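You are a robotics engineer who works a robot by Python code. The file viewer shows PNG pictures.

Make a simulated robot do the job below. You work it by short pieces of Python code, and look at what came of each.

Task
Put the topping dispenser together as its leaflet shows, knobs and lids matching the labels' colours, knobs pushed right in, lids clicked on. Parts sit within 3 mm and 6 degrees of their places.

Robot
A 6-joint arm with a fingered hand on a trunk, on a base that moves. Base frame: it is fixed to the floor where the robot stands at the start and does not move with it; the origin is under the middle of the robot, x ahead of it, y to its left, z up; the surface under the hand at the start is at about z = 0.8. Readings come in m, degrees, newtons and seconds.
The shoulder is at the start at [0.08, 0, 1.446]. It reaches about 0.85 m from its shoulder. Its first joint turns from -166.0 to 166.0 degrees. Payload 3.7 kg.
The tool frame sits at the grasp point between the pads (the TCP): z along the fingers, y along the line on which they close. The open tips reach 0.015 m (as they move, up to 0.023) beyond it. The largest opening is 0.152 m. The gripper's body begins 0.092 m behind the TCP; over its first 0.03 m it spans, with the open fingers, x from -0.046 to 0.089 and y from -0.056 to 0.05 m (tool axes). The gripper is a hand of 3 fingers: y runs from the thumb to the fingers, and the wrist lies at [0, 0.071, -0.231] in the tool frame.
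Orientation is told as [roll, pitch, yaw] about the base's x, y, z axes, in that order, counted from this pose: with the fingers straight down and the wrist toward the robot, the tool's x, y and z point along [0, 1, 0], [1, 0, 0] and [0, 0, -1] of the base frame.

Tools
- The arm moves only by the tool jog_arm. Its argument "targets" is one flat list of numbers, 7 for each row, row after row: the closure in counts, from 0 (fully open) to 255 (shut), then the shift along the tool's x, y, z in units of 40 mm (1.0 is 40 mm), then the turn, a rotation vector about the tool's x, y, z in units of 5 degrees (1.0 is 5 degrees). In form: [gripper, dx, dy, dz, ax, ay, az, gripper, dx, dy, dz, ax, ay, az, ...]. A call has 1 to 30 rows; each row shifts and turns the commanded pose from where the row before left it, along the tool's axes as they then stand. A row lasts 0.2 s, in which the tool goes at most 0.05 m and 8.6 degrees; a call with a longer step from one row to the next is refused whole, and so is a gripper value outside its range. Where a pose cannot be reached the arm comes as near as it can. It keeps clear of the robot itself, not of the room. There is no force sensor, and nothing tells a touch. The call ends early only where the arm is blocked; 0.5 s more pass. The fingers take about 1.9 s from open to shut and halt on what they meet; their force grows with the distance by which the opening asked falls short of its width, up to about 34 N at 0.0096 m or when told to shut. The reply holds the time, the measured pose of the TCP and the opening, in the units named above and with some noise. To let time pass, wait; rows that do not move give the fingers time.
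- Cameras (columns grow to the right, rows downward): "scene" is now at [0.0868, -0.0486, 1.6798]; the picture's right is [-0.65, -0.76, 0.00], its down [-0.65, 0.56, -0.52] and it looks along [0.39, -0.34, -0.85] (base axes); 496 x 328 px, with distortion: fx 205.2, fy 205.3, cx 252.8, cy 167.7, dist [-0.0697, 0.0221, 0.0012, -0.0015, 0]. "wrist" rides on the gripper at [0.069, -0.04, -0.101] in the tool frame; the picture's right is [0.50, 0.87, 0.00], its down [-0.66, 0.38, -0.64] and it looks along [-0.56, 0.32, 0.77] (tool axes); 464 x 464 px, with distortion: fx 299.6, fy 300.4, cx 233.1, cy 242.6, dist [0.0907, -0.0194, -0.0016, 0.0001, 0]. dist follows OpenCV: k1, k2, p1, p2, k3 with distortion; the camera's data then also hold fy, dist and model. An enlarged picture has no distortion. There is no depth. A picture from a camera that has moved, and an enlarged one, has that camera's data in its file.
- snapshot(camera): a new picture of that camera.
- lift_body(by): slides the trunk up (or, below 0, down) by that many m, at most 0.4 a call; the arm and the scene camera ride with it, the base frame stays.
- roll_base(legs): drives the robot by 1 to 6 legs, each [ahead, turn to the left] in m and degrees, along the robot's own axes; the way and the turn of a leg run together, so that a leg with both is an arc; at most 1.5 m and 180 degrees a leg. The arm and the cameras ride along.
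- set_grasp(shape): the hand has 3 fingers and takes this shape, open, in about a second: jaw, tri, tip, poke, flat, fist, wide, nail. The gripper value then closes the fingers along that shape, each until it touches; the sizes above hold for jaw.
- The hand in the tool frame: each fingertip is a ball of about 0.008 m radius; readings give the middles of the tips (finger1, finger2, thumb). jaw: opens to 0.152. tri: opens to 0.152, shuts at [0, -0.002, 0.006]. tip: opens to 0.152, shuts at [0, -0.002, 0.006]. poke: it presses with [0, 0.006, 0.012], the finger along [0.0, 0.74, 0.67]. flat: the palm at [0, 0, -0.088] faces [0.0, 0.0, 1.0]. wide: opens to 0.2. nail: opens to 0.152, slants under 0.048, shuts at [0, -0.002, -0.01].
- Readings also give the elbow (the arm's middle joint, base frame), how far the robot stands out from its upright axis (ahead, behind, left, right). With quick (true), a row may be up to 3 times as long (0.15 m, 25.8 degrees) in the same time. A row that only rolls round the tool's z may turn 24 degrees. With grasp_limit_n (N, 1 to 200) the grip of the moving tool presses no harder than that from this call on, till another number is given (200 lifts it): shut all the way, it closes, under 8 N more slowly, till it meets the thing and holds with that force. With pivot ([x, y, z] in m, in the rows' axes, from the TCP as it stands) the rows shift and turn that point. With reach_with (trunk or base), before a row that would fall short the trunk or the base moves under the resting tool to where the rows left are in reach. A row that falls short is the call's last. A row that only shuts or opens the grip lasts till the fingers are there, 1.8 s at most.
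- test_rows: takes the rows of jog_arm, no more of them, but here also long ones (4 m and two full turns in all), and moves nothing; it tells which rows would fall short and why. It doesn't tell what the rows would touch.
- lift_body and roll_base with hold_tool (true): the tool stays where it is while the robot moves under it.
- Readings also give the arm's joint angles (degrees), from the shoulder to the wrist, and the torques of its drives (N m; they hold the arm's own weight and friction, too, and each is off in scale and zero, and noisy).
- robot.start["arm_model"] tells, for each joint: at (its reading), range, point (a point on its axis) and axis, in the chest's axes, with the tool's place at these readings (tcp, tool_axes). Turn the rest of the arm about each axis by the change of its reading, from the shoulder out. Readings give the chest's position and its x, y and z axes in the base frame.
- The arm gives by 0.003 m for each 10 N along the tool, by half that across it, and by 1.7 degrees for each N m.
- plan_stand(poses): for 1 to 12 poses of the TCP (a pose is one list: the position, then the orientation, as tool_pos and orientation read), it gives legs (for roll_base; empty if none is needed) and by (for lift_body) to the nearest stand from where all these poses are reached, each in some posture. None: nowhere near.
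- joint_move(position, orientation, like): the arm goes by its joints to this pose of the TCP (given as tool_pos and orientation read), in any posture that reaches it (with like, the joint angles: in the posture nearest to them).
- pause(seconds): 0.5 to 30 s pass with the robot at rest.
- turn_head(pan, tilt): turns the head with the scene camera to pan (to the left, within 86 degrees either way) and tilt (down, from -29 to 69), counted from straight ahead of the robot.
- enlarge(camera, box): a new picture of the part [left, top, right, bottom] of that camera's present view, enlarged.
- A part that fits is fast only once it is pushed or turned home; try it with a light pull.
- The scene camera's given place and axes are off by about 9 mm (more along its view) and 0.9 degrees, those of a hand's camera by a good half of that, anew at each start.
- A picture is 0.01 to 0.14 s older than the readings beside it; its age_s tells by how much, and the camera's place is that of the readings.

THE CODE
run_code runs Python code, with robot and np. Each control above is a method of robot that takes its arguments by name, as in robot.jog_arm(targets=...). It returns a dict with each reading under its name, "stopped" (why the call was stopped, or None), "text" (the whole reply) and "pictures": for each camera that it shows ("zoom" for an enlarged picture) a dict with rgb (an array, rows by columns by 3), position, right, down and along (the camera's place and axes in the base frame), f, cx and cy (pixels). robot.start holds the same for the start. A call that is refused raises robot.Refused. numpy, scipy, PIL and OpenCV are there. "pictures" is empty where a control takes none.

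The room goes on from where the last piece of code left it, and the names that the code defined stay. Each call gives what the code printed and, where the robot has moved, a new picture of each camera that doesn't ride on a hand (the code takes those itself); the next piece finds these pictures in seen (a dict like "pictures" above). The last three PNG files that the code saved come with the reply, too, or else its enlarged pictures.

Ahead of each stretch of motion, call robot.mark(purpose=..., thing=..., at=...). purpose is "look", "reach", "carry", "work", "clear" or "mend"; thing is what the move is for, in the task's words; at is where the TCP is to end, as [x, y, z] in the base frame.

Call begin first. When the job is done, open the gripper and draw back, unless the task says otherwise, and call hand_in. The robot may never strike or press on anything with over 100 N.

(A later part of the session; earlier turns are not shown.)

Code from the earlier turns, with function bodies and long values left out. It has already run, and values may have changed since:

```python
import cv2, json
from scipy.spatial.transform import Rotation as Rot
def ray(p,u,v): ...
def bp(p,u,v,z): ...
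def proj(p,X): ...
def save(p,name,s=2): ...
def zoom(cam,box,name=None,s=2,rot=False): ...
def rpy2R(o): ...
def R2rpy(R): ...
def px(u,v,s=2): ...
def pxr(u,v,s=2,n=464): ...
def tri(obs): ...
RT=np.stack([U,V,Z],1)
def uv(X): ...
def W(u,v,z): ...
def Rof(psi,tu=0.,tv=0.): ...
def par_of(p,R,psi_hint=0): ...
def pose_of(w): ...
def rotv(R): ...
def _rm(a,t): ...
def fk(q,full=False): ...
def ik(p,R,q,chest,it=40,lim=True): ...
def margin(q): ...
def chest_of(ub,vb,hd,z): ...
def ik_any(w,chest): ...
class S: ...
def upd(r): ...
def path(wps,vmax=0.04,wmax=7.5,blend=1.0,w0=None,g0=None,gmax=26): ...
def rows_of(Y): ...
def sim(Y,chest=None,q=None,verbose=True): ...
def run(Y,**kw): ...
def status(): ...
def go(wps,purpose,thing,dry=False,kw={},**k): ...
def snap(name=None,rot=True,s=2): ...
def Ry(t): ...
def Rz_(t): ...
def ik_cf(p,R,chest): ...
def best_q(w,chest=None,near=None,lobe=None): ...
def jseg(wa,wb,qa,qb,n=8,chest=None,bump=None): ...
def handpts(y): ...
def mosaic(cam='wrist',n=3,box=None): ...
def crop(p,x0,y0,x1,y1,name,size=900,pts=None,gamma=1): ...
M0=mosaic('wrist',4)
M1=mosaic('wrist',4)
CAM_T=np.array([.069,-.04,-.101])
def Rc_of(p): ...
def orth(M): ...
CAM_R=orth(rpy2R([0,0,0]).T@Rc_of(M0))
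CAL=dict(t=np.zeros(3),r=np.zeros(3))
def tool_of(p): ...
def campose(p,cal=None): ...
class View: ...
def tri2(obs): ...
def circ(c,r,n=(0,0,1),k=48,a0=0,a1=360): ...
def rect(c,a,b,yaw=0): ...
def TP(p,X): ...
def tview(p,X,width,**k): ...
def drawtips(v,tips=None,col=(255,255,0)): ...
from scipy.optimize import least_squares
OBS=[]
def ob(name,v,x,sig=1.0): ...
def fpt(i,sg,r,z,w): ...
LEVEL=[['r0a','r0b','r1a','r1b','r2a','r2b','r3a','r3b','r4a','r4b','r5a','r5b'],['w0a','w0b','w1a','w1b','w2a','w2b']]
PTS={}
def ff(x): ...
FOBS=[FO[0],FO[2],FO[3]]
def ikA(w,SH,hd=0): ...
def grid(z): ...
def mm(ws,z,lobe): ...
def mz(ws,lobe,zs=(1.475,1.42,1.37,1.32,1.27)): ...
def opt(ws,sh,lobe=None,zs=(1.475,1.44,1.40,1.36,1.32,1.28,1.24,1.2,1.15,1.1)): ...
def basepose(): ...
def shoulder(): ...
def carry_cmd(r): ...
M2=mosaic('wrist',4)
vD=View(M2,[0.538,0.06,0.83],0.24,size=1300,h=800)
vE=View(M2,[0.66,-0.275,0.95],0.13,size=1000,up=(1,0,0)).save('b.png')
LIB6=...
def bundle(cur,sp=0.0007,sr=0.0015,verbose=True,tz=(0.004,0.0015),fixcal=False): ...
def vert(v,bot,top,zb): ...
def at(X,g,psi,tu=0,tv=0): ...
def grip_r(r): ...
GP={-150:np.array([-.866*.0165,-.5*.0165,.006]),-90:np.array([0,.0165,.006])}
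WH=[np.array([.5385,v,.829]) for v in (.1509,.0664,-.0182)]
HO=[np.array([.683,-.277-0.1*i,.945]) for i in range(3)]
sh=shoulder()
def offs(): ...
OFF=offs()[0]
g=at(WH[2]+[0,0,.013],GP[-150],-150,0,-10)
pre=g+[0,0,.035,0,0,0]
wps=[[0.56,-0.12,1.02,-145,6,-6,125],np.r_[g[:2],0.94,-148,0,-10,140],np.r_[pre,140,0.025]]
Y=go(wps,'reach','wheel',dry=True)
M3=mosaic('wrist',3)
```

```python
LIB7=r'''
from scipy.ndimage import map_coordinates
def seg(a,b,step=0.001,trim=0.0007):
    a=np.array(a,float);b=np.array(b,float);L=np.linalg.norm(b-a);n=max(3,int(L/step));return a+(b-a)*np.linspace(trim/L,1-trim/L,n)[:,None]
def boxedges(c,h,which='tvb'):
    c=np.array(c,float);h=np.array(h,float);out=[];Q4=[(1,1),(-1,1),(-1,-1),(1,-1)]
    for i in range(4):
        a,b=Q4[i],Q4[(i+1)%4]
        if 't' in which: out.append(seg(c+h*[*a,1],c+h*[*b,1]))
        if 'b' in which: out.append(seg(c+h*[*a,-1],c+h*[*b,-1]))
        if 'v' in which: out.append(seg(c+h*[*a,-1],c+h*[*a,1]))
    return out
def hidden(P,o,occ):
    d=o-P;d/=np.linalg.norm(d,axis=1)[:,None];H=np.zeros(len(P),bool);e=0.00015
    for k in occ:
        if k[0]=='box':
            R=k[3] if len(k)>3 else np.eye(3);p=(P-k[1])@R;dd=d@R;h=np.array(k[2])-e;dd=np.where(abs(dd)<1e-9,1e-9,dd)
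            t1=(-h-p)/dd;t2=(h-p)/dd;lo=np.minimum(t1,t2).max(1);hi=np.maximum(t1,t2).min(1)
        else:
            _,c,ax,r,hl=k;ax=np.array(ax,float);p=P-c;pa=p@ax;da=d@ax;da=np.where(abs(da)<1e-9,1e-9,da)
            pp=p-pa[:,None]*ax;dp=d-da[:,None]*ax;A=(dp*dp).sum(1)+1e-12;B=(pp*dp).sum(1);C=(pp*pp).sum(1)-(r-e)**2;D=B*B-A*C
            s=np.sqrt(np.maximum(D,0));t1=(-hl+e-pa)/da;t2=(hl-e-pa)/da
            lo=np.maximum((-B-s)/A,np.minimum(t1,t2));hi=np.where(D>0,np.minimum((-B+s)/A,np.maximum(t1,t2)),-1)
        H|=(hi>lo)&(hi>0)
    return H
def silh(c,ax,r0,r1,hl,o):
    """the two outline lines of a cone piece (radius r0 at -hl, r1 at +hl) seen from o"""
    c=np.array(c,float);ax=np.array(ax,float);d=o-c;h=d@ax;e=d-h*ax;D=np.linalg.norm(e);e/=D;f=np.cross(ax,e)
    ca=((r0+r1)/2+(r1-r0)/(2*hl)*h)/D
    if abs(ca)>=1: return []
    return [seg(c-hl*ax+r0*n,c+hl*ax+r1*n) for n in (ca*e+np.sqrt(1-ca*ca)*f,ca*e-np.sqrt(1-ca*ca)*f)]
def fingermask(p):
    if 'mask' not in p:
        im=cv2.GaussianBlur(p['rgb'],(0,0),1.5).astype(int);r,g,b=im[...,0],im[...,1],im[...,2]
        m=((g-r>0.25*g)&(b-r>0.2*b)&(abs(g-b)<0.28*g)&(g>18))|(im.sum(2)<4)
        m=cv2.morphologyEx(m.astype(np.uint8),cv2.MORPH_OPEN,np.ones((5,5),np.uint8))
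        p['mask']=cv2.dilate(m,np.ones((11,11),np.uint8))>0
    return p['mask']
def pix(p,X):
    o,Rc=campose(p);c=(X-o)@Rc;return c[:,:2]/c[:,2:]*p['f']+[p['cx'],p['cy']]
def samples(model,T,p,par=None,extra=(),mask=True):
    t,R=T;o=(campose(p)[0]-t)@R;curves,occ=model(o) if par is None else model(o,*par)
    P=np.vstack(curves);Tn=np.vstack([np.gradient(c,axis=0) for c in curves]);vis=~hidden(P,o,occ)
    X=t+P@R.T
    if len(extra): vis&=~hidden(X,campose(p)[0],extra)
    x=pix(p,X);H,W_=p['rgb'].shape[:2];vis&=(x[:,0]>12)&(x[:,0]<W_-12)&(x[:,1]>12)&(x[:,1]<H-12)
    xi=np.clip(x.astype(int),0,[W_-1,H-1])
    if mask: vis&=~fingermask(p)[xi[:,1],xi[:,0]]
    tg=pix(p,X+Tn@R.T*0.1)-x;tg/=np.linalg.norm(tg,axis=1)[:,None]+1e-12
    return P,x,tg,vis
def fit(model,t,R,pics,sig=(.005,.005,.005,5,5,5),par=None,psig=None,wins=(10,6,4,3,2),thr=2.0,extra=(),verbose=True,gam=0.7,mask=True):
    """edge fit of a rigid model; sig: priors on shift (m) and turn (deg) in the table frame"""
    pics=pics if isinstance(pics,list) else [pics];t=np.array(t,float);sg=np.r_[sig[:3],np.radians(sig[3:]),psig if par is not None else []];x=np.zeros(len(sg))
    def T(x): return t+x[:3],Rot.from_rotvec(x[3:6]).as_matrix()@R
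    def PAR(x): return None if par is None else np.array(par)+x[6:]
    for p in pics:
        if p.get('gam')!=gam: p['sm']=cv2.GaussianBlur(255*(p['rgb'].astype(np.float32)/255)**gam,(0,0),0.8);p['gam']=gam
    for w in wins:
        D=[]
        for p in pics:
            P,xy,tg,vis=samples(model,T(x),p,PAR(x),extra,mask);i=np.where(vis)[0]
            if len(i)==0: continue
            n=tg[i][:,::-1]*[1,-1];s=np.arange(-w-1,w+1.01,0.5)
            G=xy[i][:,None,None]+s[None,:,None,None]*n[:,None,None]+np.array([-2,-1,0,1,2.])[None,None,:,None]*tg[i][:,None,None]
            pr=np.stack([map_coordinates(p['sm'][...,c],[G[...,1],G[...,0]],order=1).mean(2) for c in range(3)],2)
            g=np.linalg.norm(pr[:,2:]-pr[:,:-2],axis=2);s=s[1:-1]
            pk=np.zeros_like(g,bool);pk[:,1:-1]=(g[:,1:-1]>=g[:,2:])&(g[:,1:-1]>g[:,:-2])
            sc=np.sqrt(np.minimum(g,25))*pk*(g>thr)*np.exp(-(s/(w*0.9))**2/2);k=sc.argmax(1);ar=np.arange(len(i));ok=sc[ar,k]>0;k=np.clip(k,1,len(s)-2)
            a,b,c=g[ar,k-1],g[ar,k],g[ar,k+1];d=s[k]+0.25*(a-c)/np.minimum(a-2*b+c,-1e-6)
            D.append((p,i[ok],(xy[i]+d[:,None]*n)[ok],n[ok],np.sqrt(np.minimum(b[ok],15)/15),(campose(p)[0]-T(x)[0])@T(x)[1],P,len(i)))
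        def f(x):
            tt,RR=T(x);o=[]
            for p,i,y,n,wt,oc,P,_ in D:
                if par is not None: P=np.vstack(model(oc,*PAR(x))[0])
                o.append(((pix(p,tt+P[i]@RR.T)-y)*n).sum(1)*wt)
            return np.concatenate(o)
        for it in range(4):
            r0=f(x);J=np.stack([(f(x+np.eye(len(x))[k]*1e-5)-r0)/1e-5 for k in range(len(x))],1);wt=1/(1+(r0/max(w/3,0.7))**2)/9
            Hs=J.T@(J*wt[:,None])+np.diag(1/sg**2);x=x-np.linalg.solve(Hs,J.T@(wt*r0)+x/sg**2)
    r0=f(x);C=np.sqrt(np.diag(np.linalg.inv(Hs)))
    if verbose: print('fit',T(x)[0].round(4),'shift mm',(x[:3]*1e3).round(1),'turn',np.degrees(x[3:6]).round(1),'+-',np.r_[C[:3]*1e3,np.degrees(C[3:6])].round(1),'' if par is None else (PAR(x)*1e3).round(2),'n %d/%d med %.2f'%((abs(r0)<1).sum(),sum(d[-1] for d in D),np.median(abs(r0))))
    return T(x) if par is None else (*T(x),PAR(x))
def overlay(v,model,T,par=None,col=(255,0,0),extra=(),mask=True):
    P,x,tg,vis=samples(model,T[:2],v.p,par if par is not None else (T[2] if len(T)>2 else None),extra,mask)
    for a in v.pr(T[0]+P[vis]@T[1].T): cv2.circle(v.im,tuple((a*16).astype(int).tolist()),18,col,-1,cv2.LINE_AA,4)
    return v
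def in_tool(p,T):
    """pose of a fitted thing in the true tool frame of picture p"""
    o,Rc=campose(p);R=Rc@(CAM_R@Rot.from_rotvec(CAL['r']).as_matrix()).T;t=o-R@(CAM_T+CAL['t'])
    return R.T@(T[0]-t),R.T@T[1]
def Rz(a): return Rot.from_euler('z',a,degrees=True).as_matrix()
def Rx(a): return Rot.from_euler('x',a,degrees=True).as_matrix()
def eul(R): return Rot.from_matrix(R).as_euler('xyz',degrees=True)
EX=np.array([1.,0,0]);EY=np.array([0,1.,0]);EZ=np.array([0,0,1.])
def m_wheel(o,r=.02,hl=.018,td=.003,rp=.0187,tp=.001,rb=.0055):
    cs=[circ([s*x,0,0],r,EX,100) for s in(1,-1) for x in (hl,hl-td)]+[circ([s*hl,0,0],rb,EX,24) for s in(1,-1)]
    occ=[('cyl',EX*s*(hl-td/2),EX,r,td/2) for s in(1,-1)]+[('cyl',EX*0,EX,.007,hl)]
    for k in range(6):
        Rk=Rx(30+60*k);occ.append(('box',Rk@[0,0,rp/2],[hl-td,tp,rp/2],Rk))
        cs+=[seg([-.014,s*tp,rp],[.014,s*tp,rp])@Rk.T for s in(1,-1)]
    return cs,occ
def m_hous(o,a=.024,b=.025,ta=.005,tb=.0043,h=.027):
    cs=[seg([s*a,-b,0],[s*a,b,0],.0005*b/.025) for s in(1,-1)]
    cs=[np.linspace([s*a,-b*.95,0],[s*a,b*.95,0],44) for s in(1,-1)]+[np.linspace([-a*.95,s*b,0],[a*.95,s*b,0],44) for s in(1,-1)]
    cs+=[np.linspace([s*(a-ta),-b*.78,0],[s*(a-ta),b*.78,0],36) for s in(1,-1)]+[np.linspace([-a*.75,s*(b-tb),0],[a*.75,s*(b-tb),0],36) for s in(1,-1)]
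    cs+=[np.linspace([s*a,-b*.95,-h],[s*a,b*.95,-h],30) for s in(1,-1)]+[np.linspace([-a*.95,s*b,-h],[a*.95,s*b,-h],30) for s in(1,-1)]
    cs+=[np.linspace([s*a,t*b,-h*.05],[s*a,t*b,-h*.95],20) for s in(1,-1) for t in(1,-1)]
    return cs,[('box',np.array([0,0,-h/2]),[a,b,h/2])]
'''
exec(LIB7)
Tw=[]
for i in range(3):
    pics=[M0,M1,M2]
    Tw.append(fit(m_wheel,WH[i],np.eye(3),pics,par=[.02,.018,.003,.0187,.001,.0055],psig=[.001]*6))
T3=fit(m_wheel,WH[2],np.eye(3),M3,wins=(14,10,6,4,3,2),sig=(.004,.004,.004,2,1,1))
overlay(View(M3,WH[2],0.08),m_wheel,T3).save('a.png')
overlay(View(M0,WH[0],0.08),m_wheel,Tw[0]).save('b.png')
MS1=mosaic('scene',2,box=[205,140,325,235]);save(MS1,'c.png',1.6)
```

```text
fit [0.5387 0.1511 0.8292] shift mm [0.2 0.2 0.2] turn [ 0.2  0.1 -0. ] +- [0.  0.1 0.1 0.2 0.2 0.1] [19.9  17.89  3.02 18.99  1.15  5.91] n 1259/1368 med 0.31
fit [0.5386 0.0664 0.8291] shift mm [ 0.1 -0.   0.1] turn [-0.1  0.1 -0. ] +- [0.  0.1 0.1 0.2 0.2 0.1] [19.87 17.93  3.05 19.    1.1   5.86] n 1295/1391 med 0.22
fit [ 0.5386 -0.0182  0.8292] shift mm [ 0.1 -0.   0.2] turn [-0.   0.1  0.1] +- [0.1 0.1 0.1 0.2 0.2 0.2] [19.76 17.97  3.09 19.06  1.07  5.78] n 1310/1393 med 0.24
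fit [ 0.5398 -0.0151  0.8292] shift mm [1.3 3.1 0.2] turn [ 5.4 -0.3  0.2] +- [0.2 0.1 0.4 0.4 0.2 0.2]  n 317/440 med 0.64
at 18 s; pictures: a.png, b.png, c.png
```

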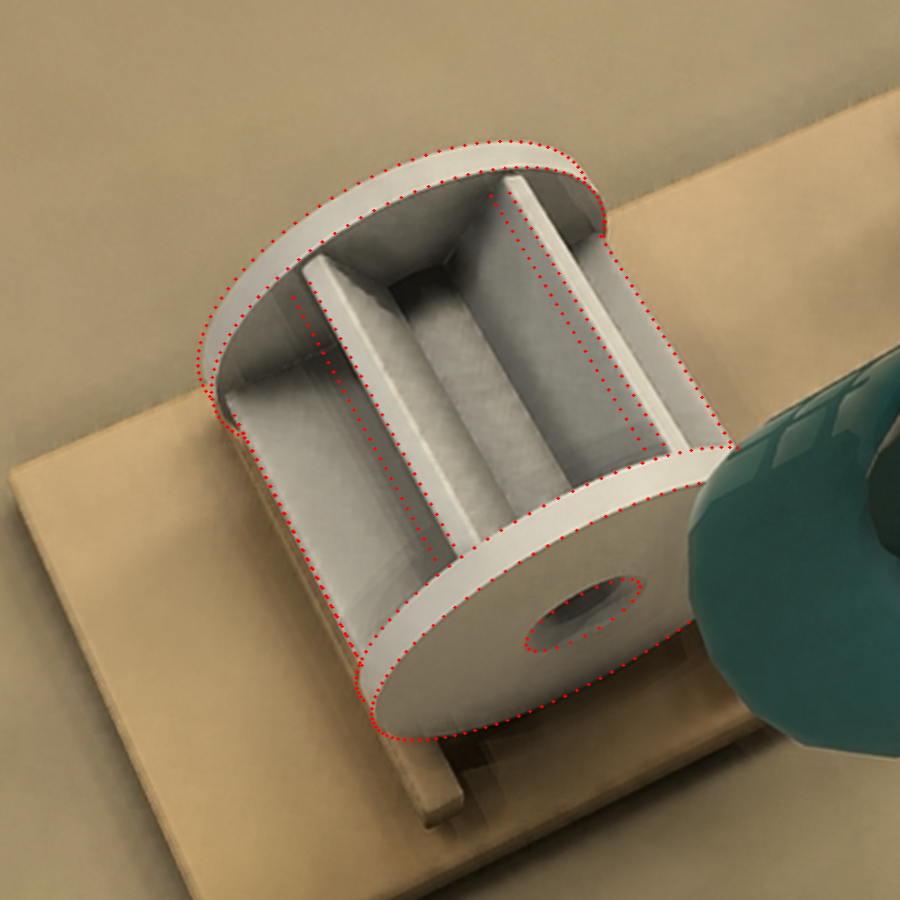

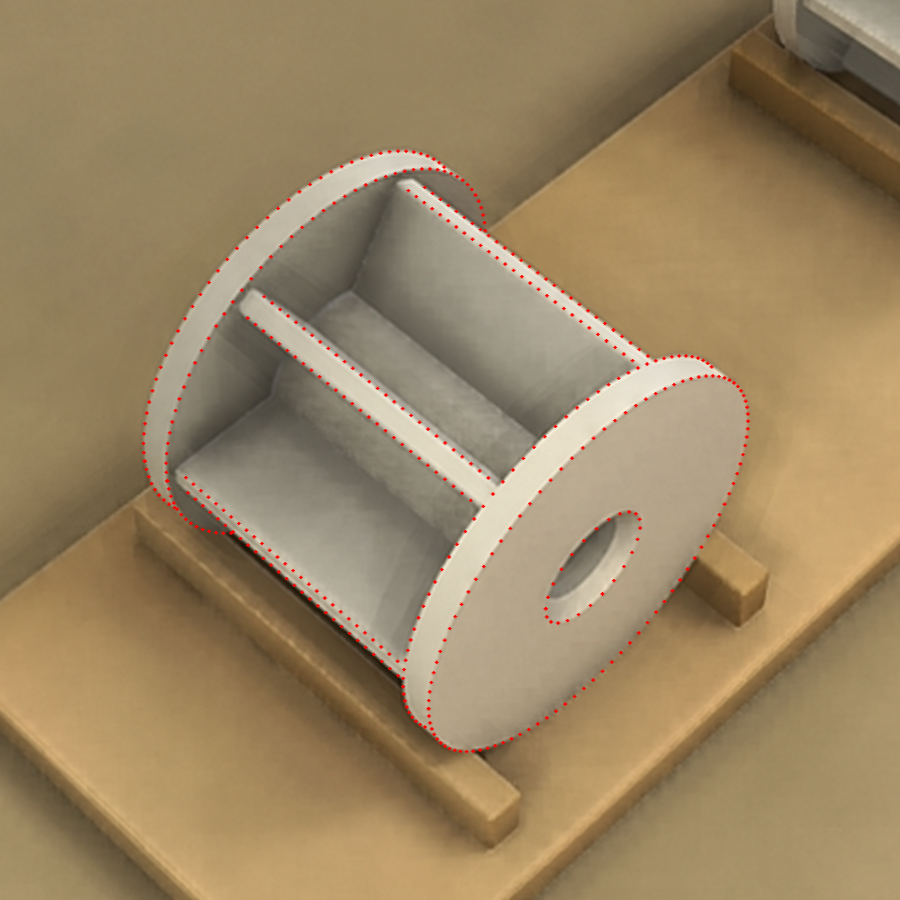

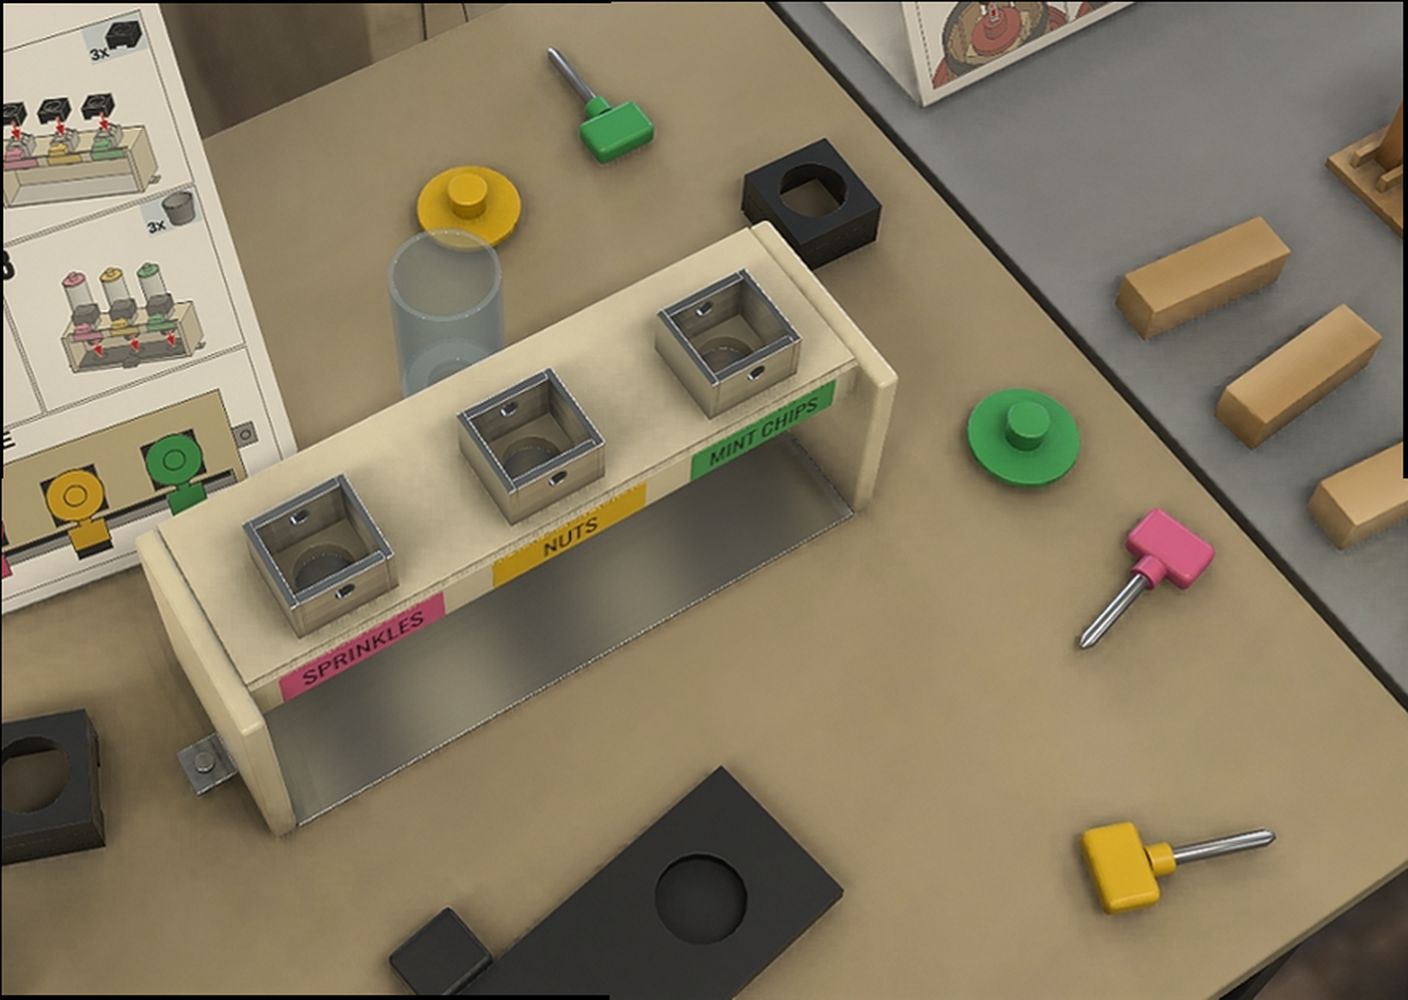

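```python
def m_wheel(o,r=.0199,hl=.018,td=.003,rp=.019,tp=.0011,rb=.0059,_m=m_wheel): return _m(o,r,hl,td,rp,tp,rb)
T3=fit(m_wheel,T3[0],np.eye(3),M3,wins=(5,4,3,2),sig=(.004,.004,.004,2,1,1))
def off_of(p): 
    t,R=tool_of(p);return t-p['S']['w'][:3]+(p['fix'][:3] if 'fix' in p else 0)
g=at(T3[0]+[0,0,.013],GP[-150],-150,0,-10);g[:3]-=off_of(M3);print(g,S.w)
def grip(c,purpose=None,thing=None,**kw):
    if purpose: robot.mark(purpose=purpose,thing=thing,at=[float(x) for x in W(*S.w[:3])])
    r=robot.jog_arm(targets=[float(c),0,0,0,0,0,0],**kw);S.g=c;upd(r);status()
    if r['stopped']: print(r['text'])
    return r
r=go([np.r_[g+[0,0,.015,0,0,0],145,0.018],np.r_[g,150,0.012]],'reach','wheel',blend=0.5)
r=grip(196,grasp_limit_n=10);print(r['text'])
M4=mosaic('wrist',3);M4['stand']=1;save(M4['rgb'][::-1,::-1],'a.png',0.8)
T4=fit(m_wheel,T3[0],np.eye(3),M4,wins=(10,6,4,3,2),sig=(.004,.004,.004,5,3,3))
print(in_tool(M4,T4)[0])
drawtips(overlay(View(M4,T4[0],0.09),m_wheel,T4)).save('b.png')
```

```text
fit [ 0.5396 -0.0148  0.8289] shift mm [-0.1  0.3 -0.3] turn [-0.1 -0.4  0.1] +- [0.1 0.1 0.3 0.3 0.2 0.2]  n 400/440 med 0.19
[   0.5393   -0.0263    0.8505 -150.        0.      -10.    ] [   0.5398   -0.0294    0.8862 -150.        0.      -10.    ]
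rows 4 ikerr 0.0000 margins [137.  58.  45. 162.  57.   4.] maxstep [0. 0. 3. 0. 3. 1.] elbow minz 1.13 qend [-27.  -7.  95.  -2. -52. 168.]
cmd [   0.5393   -0.0263    0.8505 -150.        0.      -10.    ] meas-cmd mm/deg [ 1.9 -2.3  1.2  0.3 -0.3 -0. ] width 0.0605 q [-26.2  -6.8  94.5  -0.7 -52.1 166.6] 
tips [[0.0344, 0.0197, 0.0061], [-0.0343, 0.02, 0.0062], [0.0001, -0.0386, 0.0069]] chest [ 0.1626 -0.1001  1.4737] tq [0.65, 3.17, 1.07, 6.58, -0.26, 0.88, -0.07] out [0.469, 0.268, 0.304, 0.304]
cmd [   0.5393   -0.0263    0.8505 -150.        0.      -10.    ] meas-cmd mm/deg [ 1.7 -2.3  1.2  0.3 -0.3 -0. ] width 0.0379 q [-26.2  -6.9  94.6  -0.7 -52.1 166.6] 
tips [[0.0127, 0.0064, 0.0005], [-0.024, 0.014, 0.0061], [0.0001, -0.0274, 0.0059]] chest [ 0.1627 -0.1     1.4737] tq [0.18, 3.3, 1.91, 6.47, -0.33, 0.97, 0.0] out [0.469, 0.268, 0.304, 0.304]
clock: 20.9
tool_pos: [0.5081, -0.1878, 0.8517]
orientation: [8.5, -5.3, -167.4]
gripper_width: 0.0379
shape: jaw
fingertips: [[0.0127, 0.0064, 0.0005], [-0.024, 0.014, 0.0061], [0.0001, -0.0274, 0.0059]]
joint angles: [-26.2, -6.9, 0.0, 94.6, -0.7, -52.1, 166.6]
joint torques: [0.18, 3.3, 1.91, 6.47, -0.33, 0.97, 0.0]
elbow: [0.1933, -0.1737, 1.1293]
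joints allow a turn about the tool's z of: [0.0, -120.0]
trunk travel left (down, up): [-0.834, 0.006]
robot x, y, heading: [0.1208, -0.1405, -24.0]
stands out: [0.469, 0.268, 0.304, 0.304]
chest position: [0.1257, -0.1438, 1.4737]
chest axes: [[0.9145, -0.4045, 0.0], [0.4045, 0.9145, 0.0], [0.0, 0.0, 1.0]]
head pan, tilt: [-25.1, 54.9]
fit [ 0.539  -0.0165  0.8285] shift mm [-0.6 -1.7 -0.4] turn [-5.7  0.   0.2] +- [0.2 0.1 0.3 0.3 0.3 0.2]  n 235/319 med 0.20
[-0.015  -0.008   0.0198]
at 21 s; pictures: scene, a.png, b.png
```

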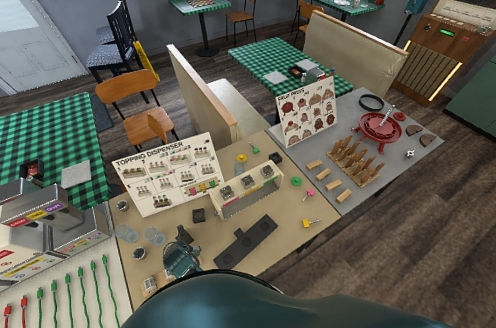

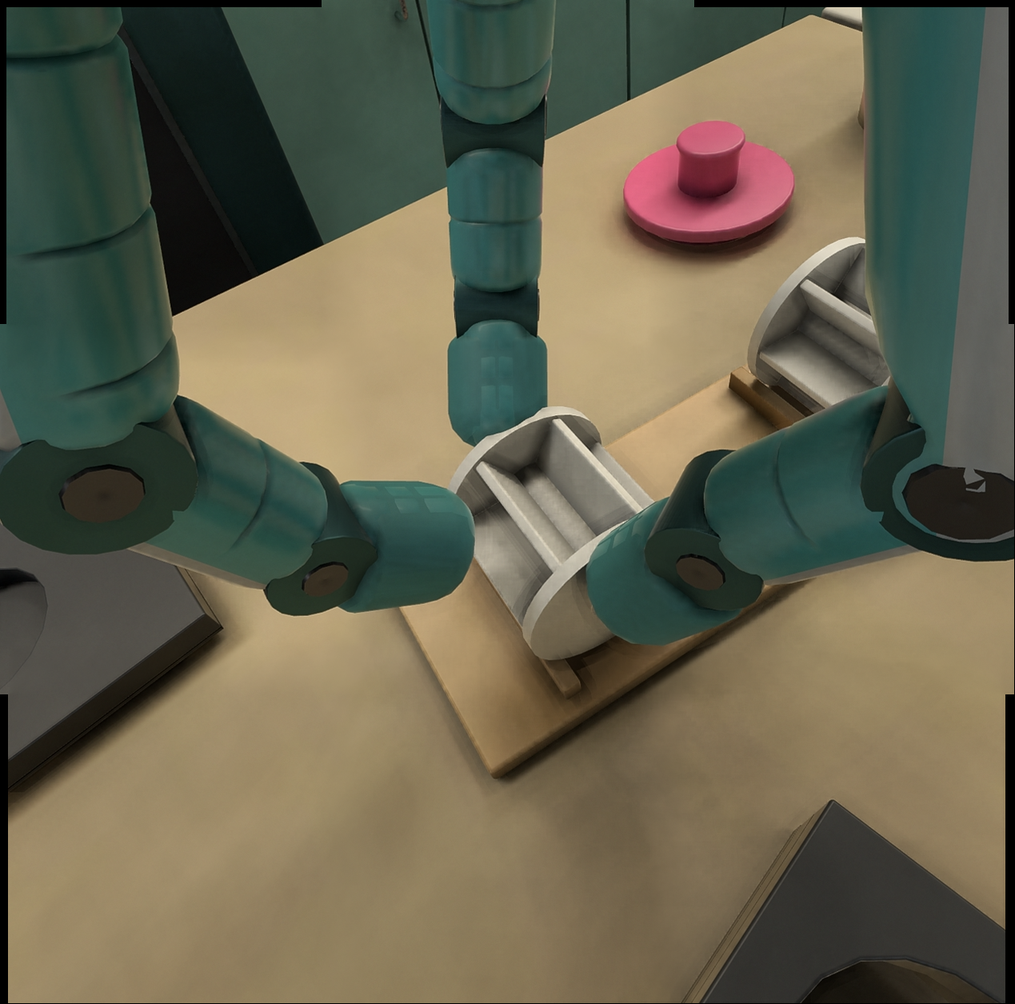

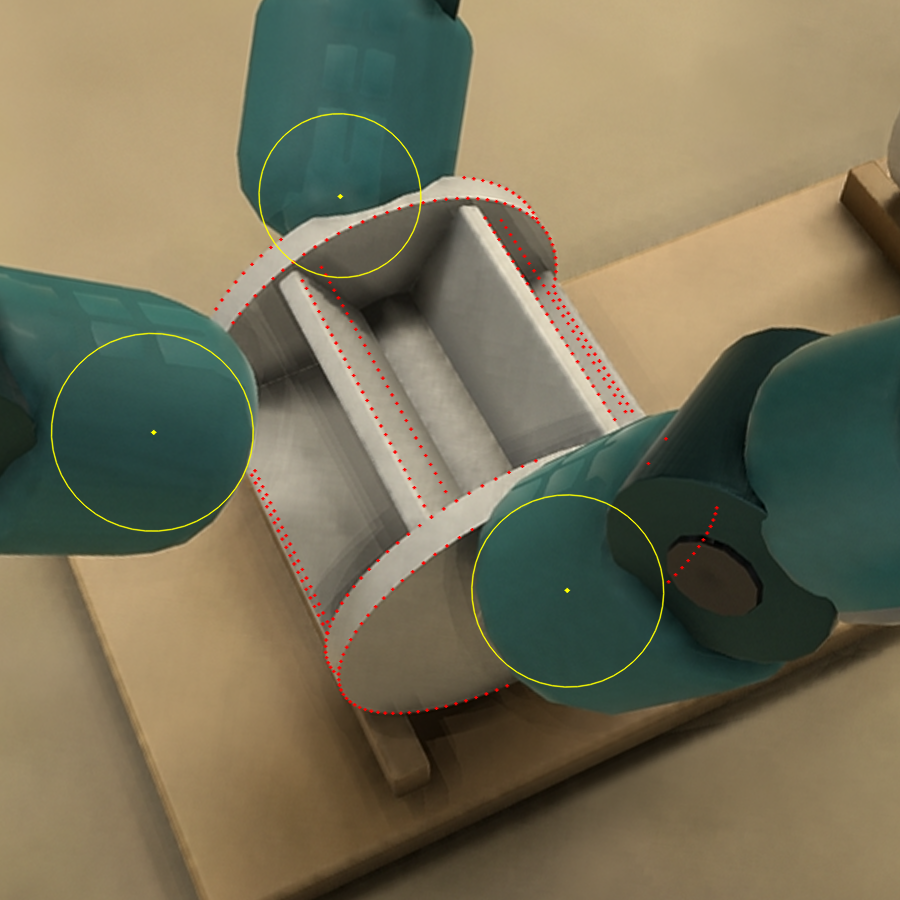

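```python
H0=fit(m_hous,[.683,-.277,.945],np.eye(3),M2,sig=(.004,.004,.004,.3,.3,1),par=[.024,.025,.005,.0043,.027],psig=[.0001,.001,.001,.001,.002])
overlay(View(M2,H0[0],0.09,up=(1,0,0)),m_hous,H0).save('a.png')
vS=View(MS1,[.66,-.37,.94],0.4,size=1300,h=800)
def mp(u,v,z,p=MS1,s=1.6):
    o,Rc=campose(p);d=Rc@np.array([((u+.5)/s-.5-p['cx'])/p['f'],((v+.5)/s-.5-p['cy'])/p['f'],1]);return o+d*(z-o[2])/d[2]
for c in [[(243,523),(342,476),(396,556),(296,607)],[(457,413),(553,369),(605,442),(510,489)],[(656,313),(745,271),(801,338),(712,382)]]:
    P=np.array([mp(*a,.945) for a in c]);print(P.mean(0),np.linalg.norm(P-np.roll(P,1,0),axis=1))
```

```text
fit [ 0.6831 -0.2762  0.9449] shift mm [ 0.1  0.8 -0.1] turn [ 0.  -0.   0.1] +- [0.1 0.1 1.1 0.3 0.3 0.1] [24.   24.92  4.99  3.73 27.  ] n 328/340 med 0.10
[ 0.6718 -0.2697  0.945 ] [0.0468 0.0463 0.0461 0.0464]
[ 0.6725 -0.3738  0.945 ] [0.0451 0.0477 0.0442 0.047 ]
[ 0.6722 -0.4771  0.945 ] [0.0442 0.0475 0.0439 0.0471]
at 21 s; pictures: a.png
```

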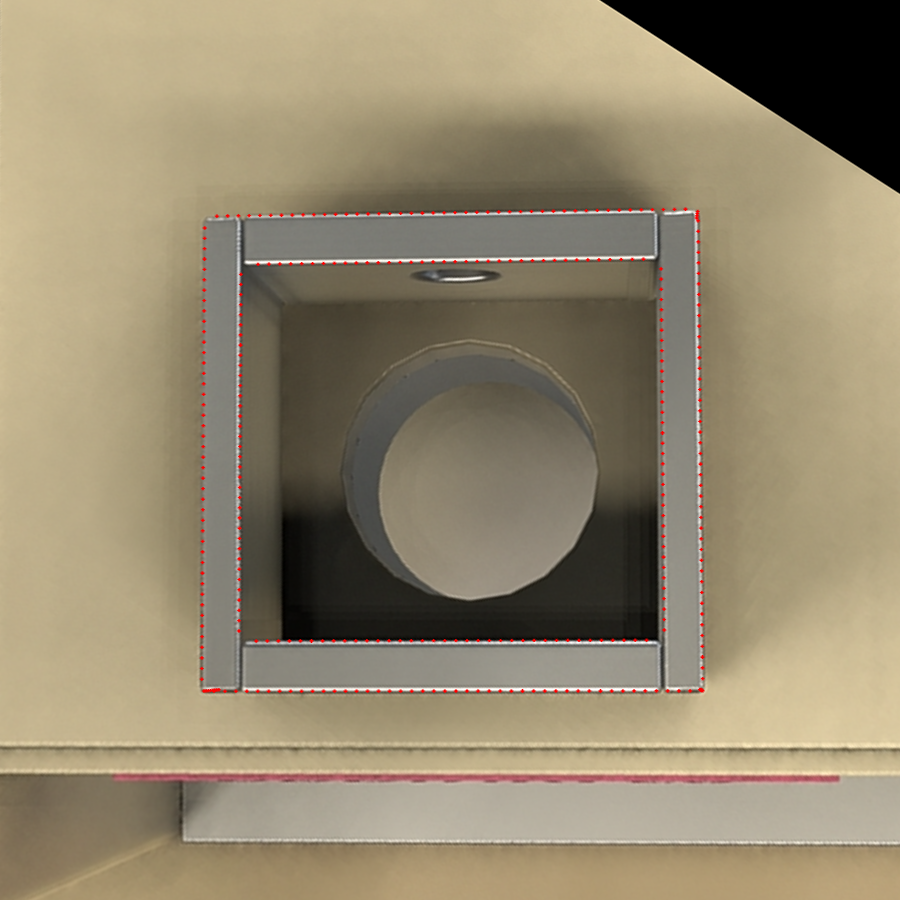

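```python
def m_hous(o,a=.024,b=.025,ta=.005,tb=.004,h=.027,_m=m_hous): return _m(o,a,b,ta,tb,h)
HO=[np.array([.683,-.276-0.1045*i,.945]) for i in range(3)]
gw=in_tool(M4,T4)[0];OFF=off_of(M4);print(OFF)
sh=shoulder()
for t in (-10,-12,-14,-16,-18):
    print(t,[opt([at(HO[2]+[0,0,zz],gw,-150,0,t)],sh,1,zs=(1.4737,1.46,1.45)).round(0) for zz in (-.003,.035)])
pl=at(HO[2]+[0,0,.036],gw,-150,0,-14);pl[:3]-=OFF
wps=[np.r_[S.w+[0,0,.03,0,0,0],196,.02],[0.55,-0.08,0.98,-148,0,-11,196],[0.63,-0.27,1.025,-148,0,-13,196],np.r_[pl+[0,.02,.012,0,0,0],196],np.r_[pl,196,.015]]
Y=go(wps,'carry','wheel',dry=True);print(Y[:,:3].round(3))
print(robot.test_rows(targets=[float(x) for x in rows_of(Y).ravel()])['text'])
```

```text
[ 0.0005 -0.0035  0.0005]
-10 [array([ 0.,  7., 11.]), array([17., 22., 26.])]
-12 [array([ 6., 12., 17.]), array([23., 28., 32.])]
-14 [array([12., 18., 22.]), array([28., 34., 36.])]
-16 [array([17., 23., 28.]), array([34., 38., 36.])]
-18 [array([22., 28., 33.]), array([39., 38., 36.])]
rows 19 ikerr 0.0000 margins [127.  58.  26. 135.  22.   4.] maxstep [ 7.  5. 11.  4.  8.  6.] elbow minz 1.13 qend [ 37.  44.  51.  29. -75.  99.]
[[ 0.539 -0.026  0.851]
 [ 0.539 -0.026  0.855]
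 [ 0.539 -0.027  0.87 ]
 [ 0.541 -0.036  0.896]
 [ 0.544 -0.052  0.929]
 [ 0.549 -0.072  0.961]
 [ 0.558 -0.098  0.982]
 [ 0.572 -0.132  0.992]
 [ 0.587 -0.167  1.001]
 [ 0.601 -0.202  1.009]
 [ 0.616 -0.237  1.017]
 [ 0.629 -0.273  1.023]
 [ 0.64  -0.309  1.023]
 [ 0.65  -0.347  1.022]
 [ 0.66  -0.384  1.02 ]
 [ 0.67  -0.422  1.018]
 [ 0.678 -0.457  1.016]
 [ 0.683 -0.48   1.011]
 [ 0.683 -0.49   1.006]
 [ 0.683 -0.493  1.004]]
every row is in reach
fingertips at the last pose, as now bent (base frame): [[0.501, -0.688, 1.007], [0.485, -0.657, 0.996], [0.53, -0.671, 0.996]]
at 21 s; pictures: scene
```

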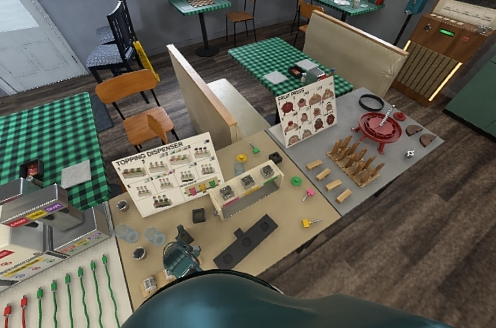

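```python
pl=at(HO[2]+[0,0,.036],gw,-150,0,-12);pl[:3]-=OFF
wps=[np.r_[S.w+[0,0,.03,0,0,0],196,.02],[0.55,-0.08,0.98,-148,0,-11,196],[0.63,-0.27,1.025,-148,0,-12,196],np.r_[pl+[0,.02,.012,0,0,0],196],np.r_[pl,196,.015]]
r=go(wps,'carry','wheel')
M5=mosaic('wrist',3);M5['stand']=1;save(M5['rgb'][::-1,::-1],'a.png',0.8)
def from_tool(p,g):
    o,Rc=campose(p);R=Rc@(CAM_R@Rot.from_rotvec(CAL['r']).as_matrix()).T;t=o-R@(CAM_T+CAL['t']);return t+R@g[0],R@g[1]
G=in_tool(M4,(T4[0],np.eye(3)))
T5=fit(m_wheel,*from_tool(M5,G),M5,wins=(6,4,3,2),sig=(.002,.002,.002,3,2,2));print(in_tool(M5,T5)[0],eul(T5[1]))
ex=[('cyl',T5[0],T5[1][:,0],.021,.019)]
H5=fit(m_hous,HO[2],np.eye(3),M5,wins=(20,14,10,6,4,3,2),sig=(.004,.004,.004,.3,.3,1),extra=ex)
overlay(overlay(View(M5,T5[0]-[0,0,.02],0.11),m_wheel,T5),m_hous,H5,col=(0,0,255),extra=ex).save('b.png')
```

```text
rows 19 ikerr 0.0000 margins [126.  58.  26. 133.  22.   4.] maxstep [ 7.  6. 11.  4.  8.  6.] elbow minz 1.13 qend [ 38.  46.  47.  31. -75.  99.]
cmd [   0.6831   -0.494     1.0034 -150.        0.      -12.    ] meas-cmd mm/deg [-0.3 -2.7  2.2  0.1 -0.1 -0.2] width 0.037 q [ 37.7  46.2  46.   30.9 -75.1  98.3] 
tips [[0.0127, 0.0064, 0.0005], [-0.024, 0.014, 0.0061], [0.0001, -0.0274, 0.0059]] chest [ 0.1627 -0.1004  1.4737] tq [0.05, 14.54, 1.52, 6.73, 0.14, 0.65, 0.03] out [0.664, 0.268, 0.304, 0.389]
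fit [ 0.6814 -0.4852  0.9823] shift mm [ 0.2 -0.3 -0.2] turn [ 0.3 -0.   0.1] +- [0.2 0.1 0.2 0.3 0.3 0.2]  n 268/299 med 0.24
[-0.0147 -0.008   0.02  ] [-1.9025 -0.2469 -0.0558]
fit [ 0.6796 -0.4844  0.9336] shift mm [ -3.4   0.6 -11.4] turn [ 0.1  0.1 -0.1] +- [0.4 0.1 1.4 0.2 0.3 0.2]  n 191/278 med 0.49
at 25 s; pictures: scene, a.png, b.png
```

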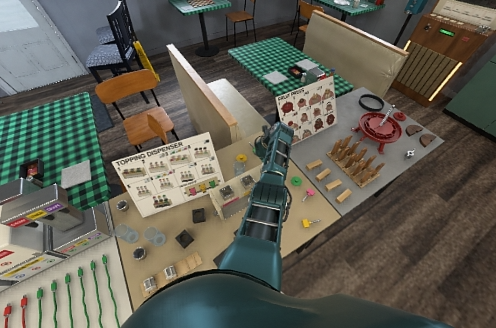

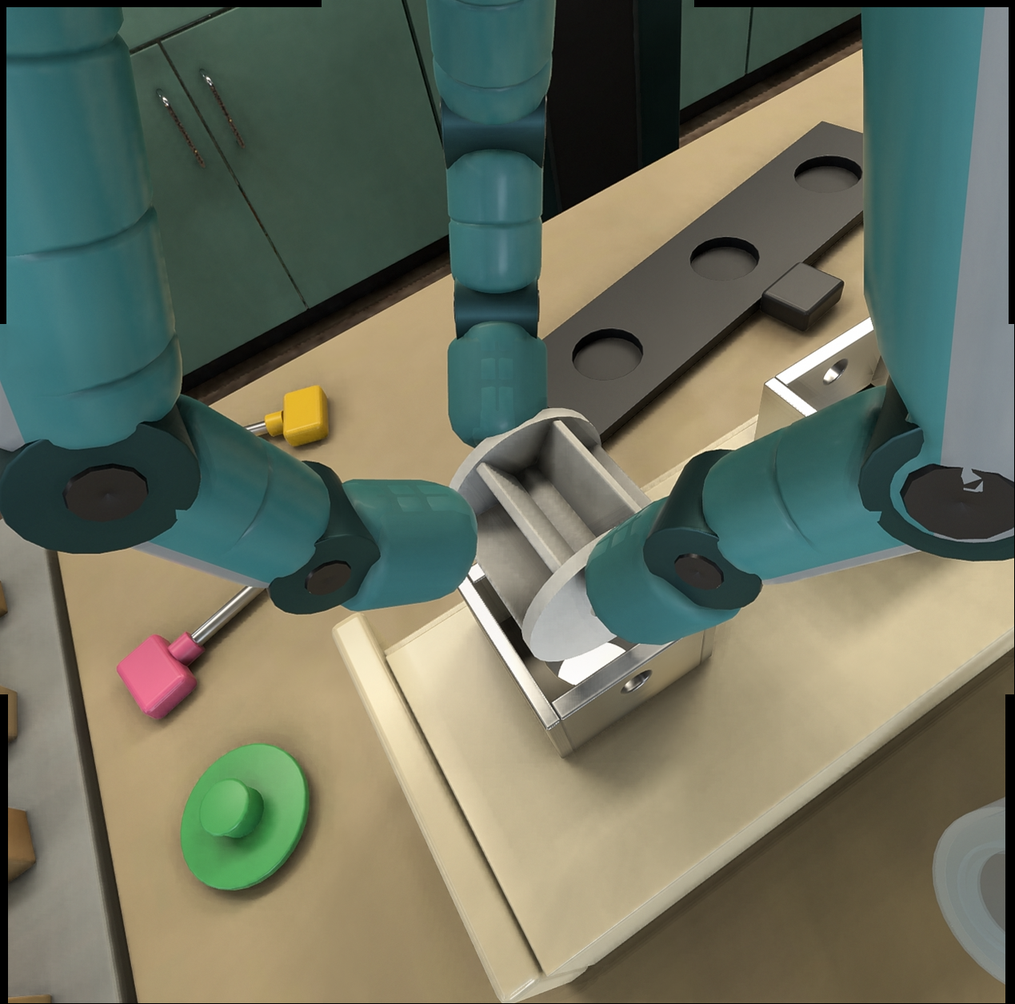

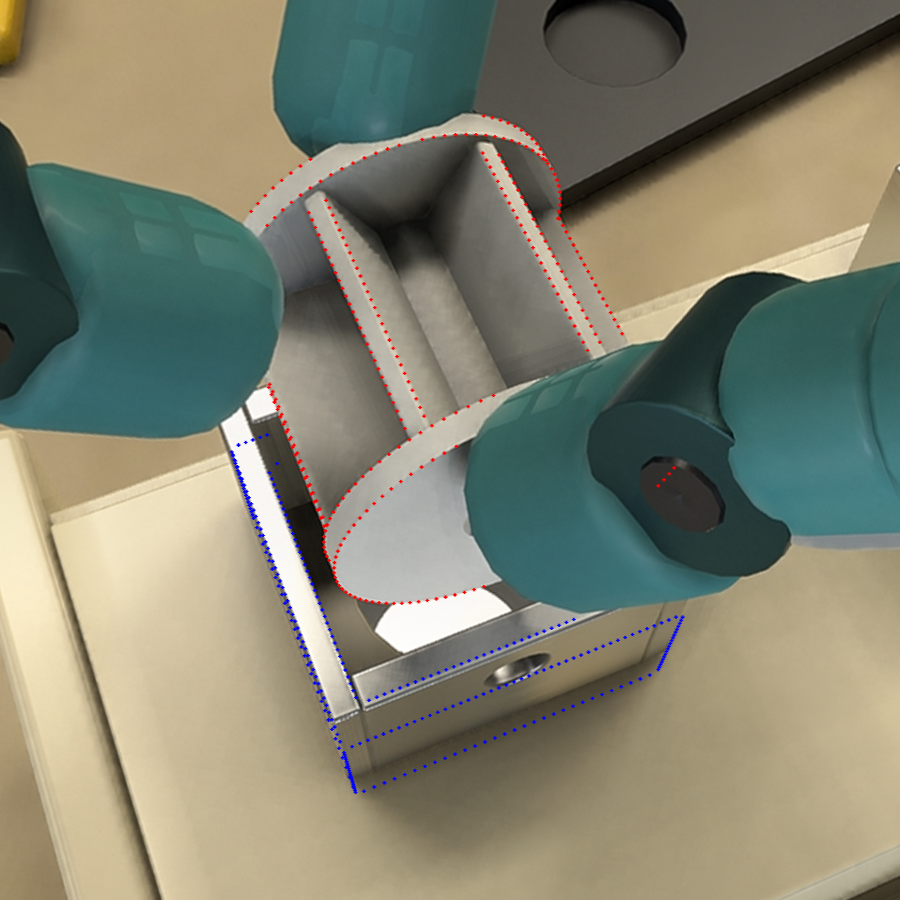

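```python
def pnp(v,pairs,t,R=np.eye(3),sig=(.01,.01,.01,.3,.3,5)):
    P=np.array([a for a,b in pairs],float);x_=np.array([b for a,b in pairs],float);sg=np.r_[sig[:3],np.radians(sig[3:])];t=np.array(t,float)
    f=lambda x:np.r_[(v.pr(t+x[:3]+P@(Rot.from_rotvec(x[3:]).as_matrix()@R).T)-x_).ravel()/2,x/sg]
    s=least_squares(f,np.zeros(6),x_scale=.001);print('pnp',(t+s.x[:3]).round(4),np.degrees(s.x[3:]).round(1),'res',(s.fun[:-6]*2).round(0))
    return t+s.x[:3],Rot.from_rotvec(s.x[3:]).as_matrix()@R
v=View(M5,T5[0]-[0,0,.02],0.11)
H5=pnp(v,[((.024,-.025,0),(335,720)),((.024,-.025,-.027),(355,793)),((.024,.025,-.027),(655,672)),((-.019,-.021,0),(250,418)),((.019,-.021,0),(352,679))],HO[2])
H5=fit(m_hous,*H5,M5,wins=(4,3,2),sig=(.004,.004,.004,.3,.3,1),extra=ex,par=[.024,.025,.005,.004,.027],psig=[1e-5,1e-5,1e-5,1e-5,.002])
print('hole',v.on(517,669,n=(1,0,0),X=H5[0]+[.024,0,0])-H5[0])
overlay(View(M5,H5[0]-[0,0,.01],0.09),m_hous,H5,col=(0,0,255),extra=ex).save('b.png')
View(M5,HO[1],0.1).save('c.png')
```

```text
pnp [ 0.6808 -0.4846  0.9467] [-1.2 -0.7 -1.3] res [ -4.   8. -12. -11.  12. -11.   8.  10.  -3.   1.]
fit [ 0.6797 -0.4847  0.9455] shift mm [-1.1 -0.1 -1.2] turn [ 0.1 -0.   0.4] +- [0.4 0.1 1.4 0.2 0.3 0.3] [24.   25.    5.    4.   27.63] n 157/246 med 0.56
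hole [ 0.024  -0.0001 -0.0063]
at 25 s; pictures: b.png, c.png
```

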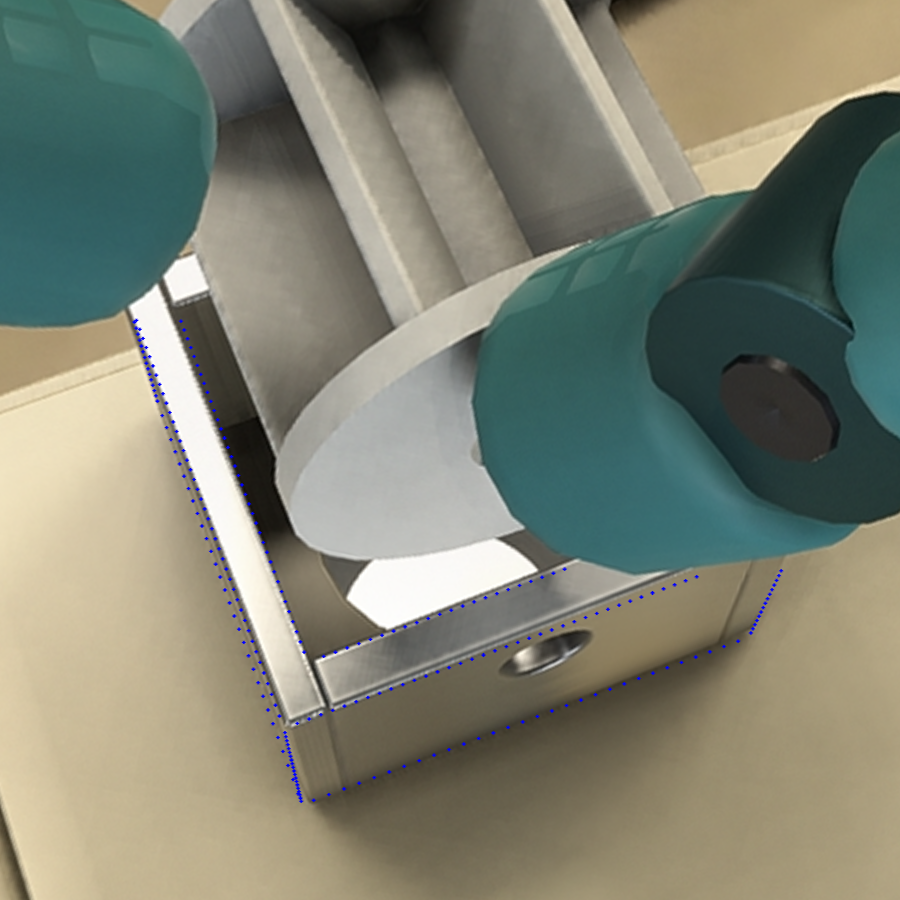

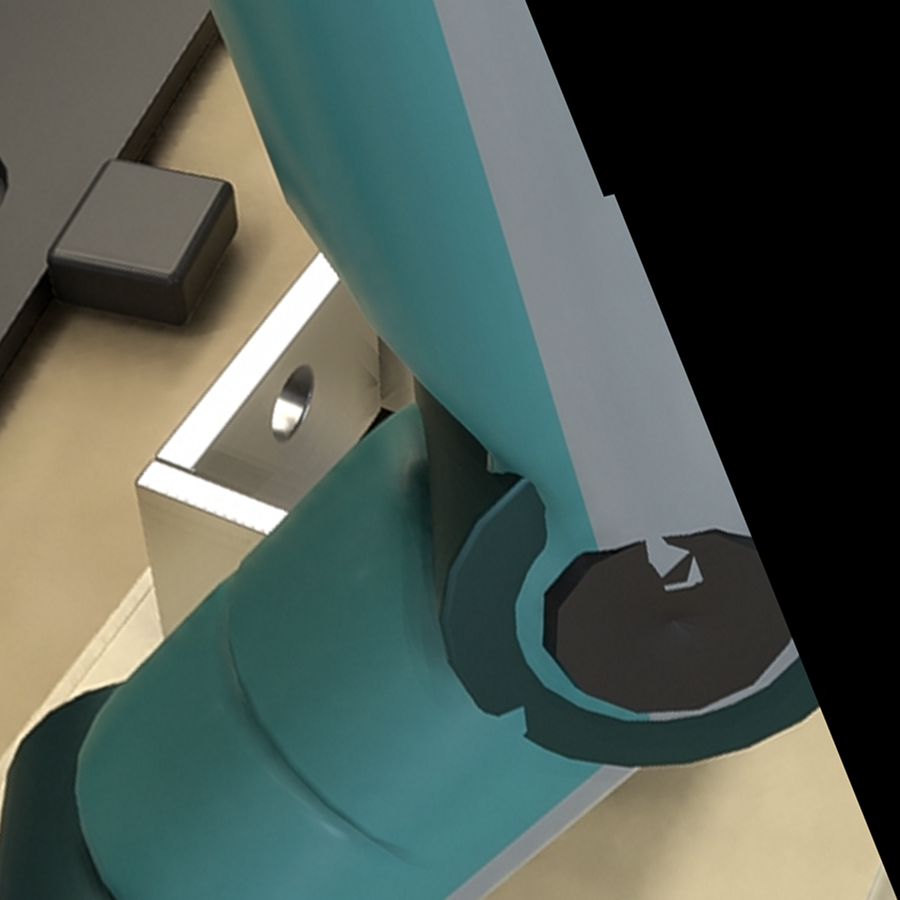

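```python
vF=View(M5,[0.69,-0.49,0.93],0.17,size=1200,up=(1,0,0)).save('a.png')
vG=View(M2,[0.68,-0.29,0.93],0.22,size=1200,up=(1,0,0)).save('b.png')
```

```text
at 25 s; pictures: a.png, b.png
```

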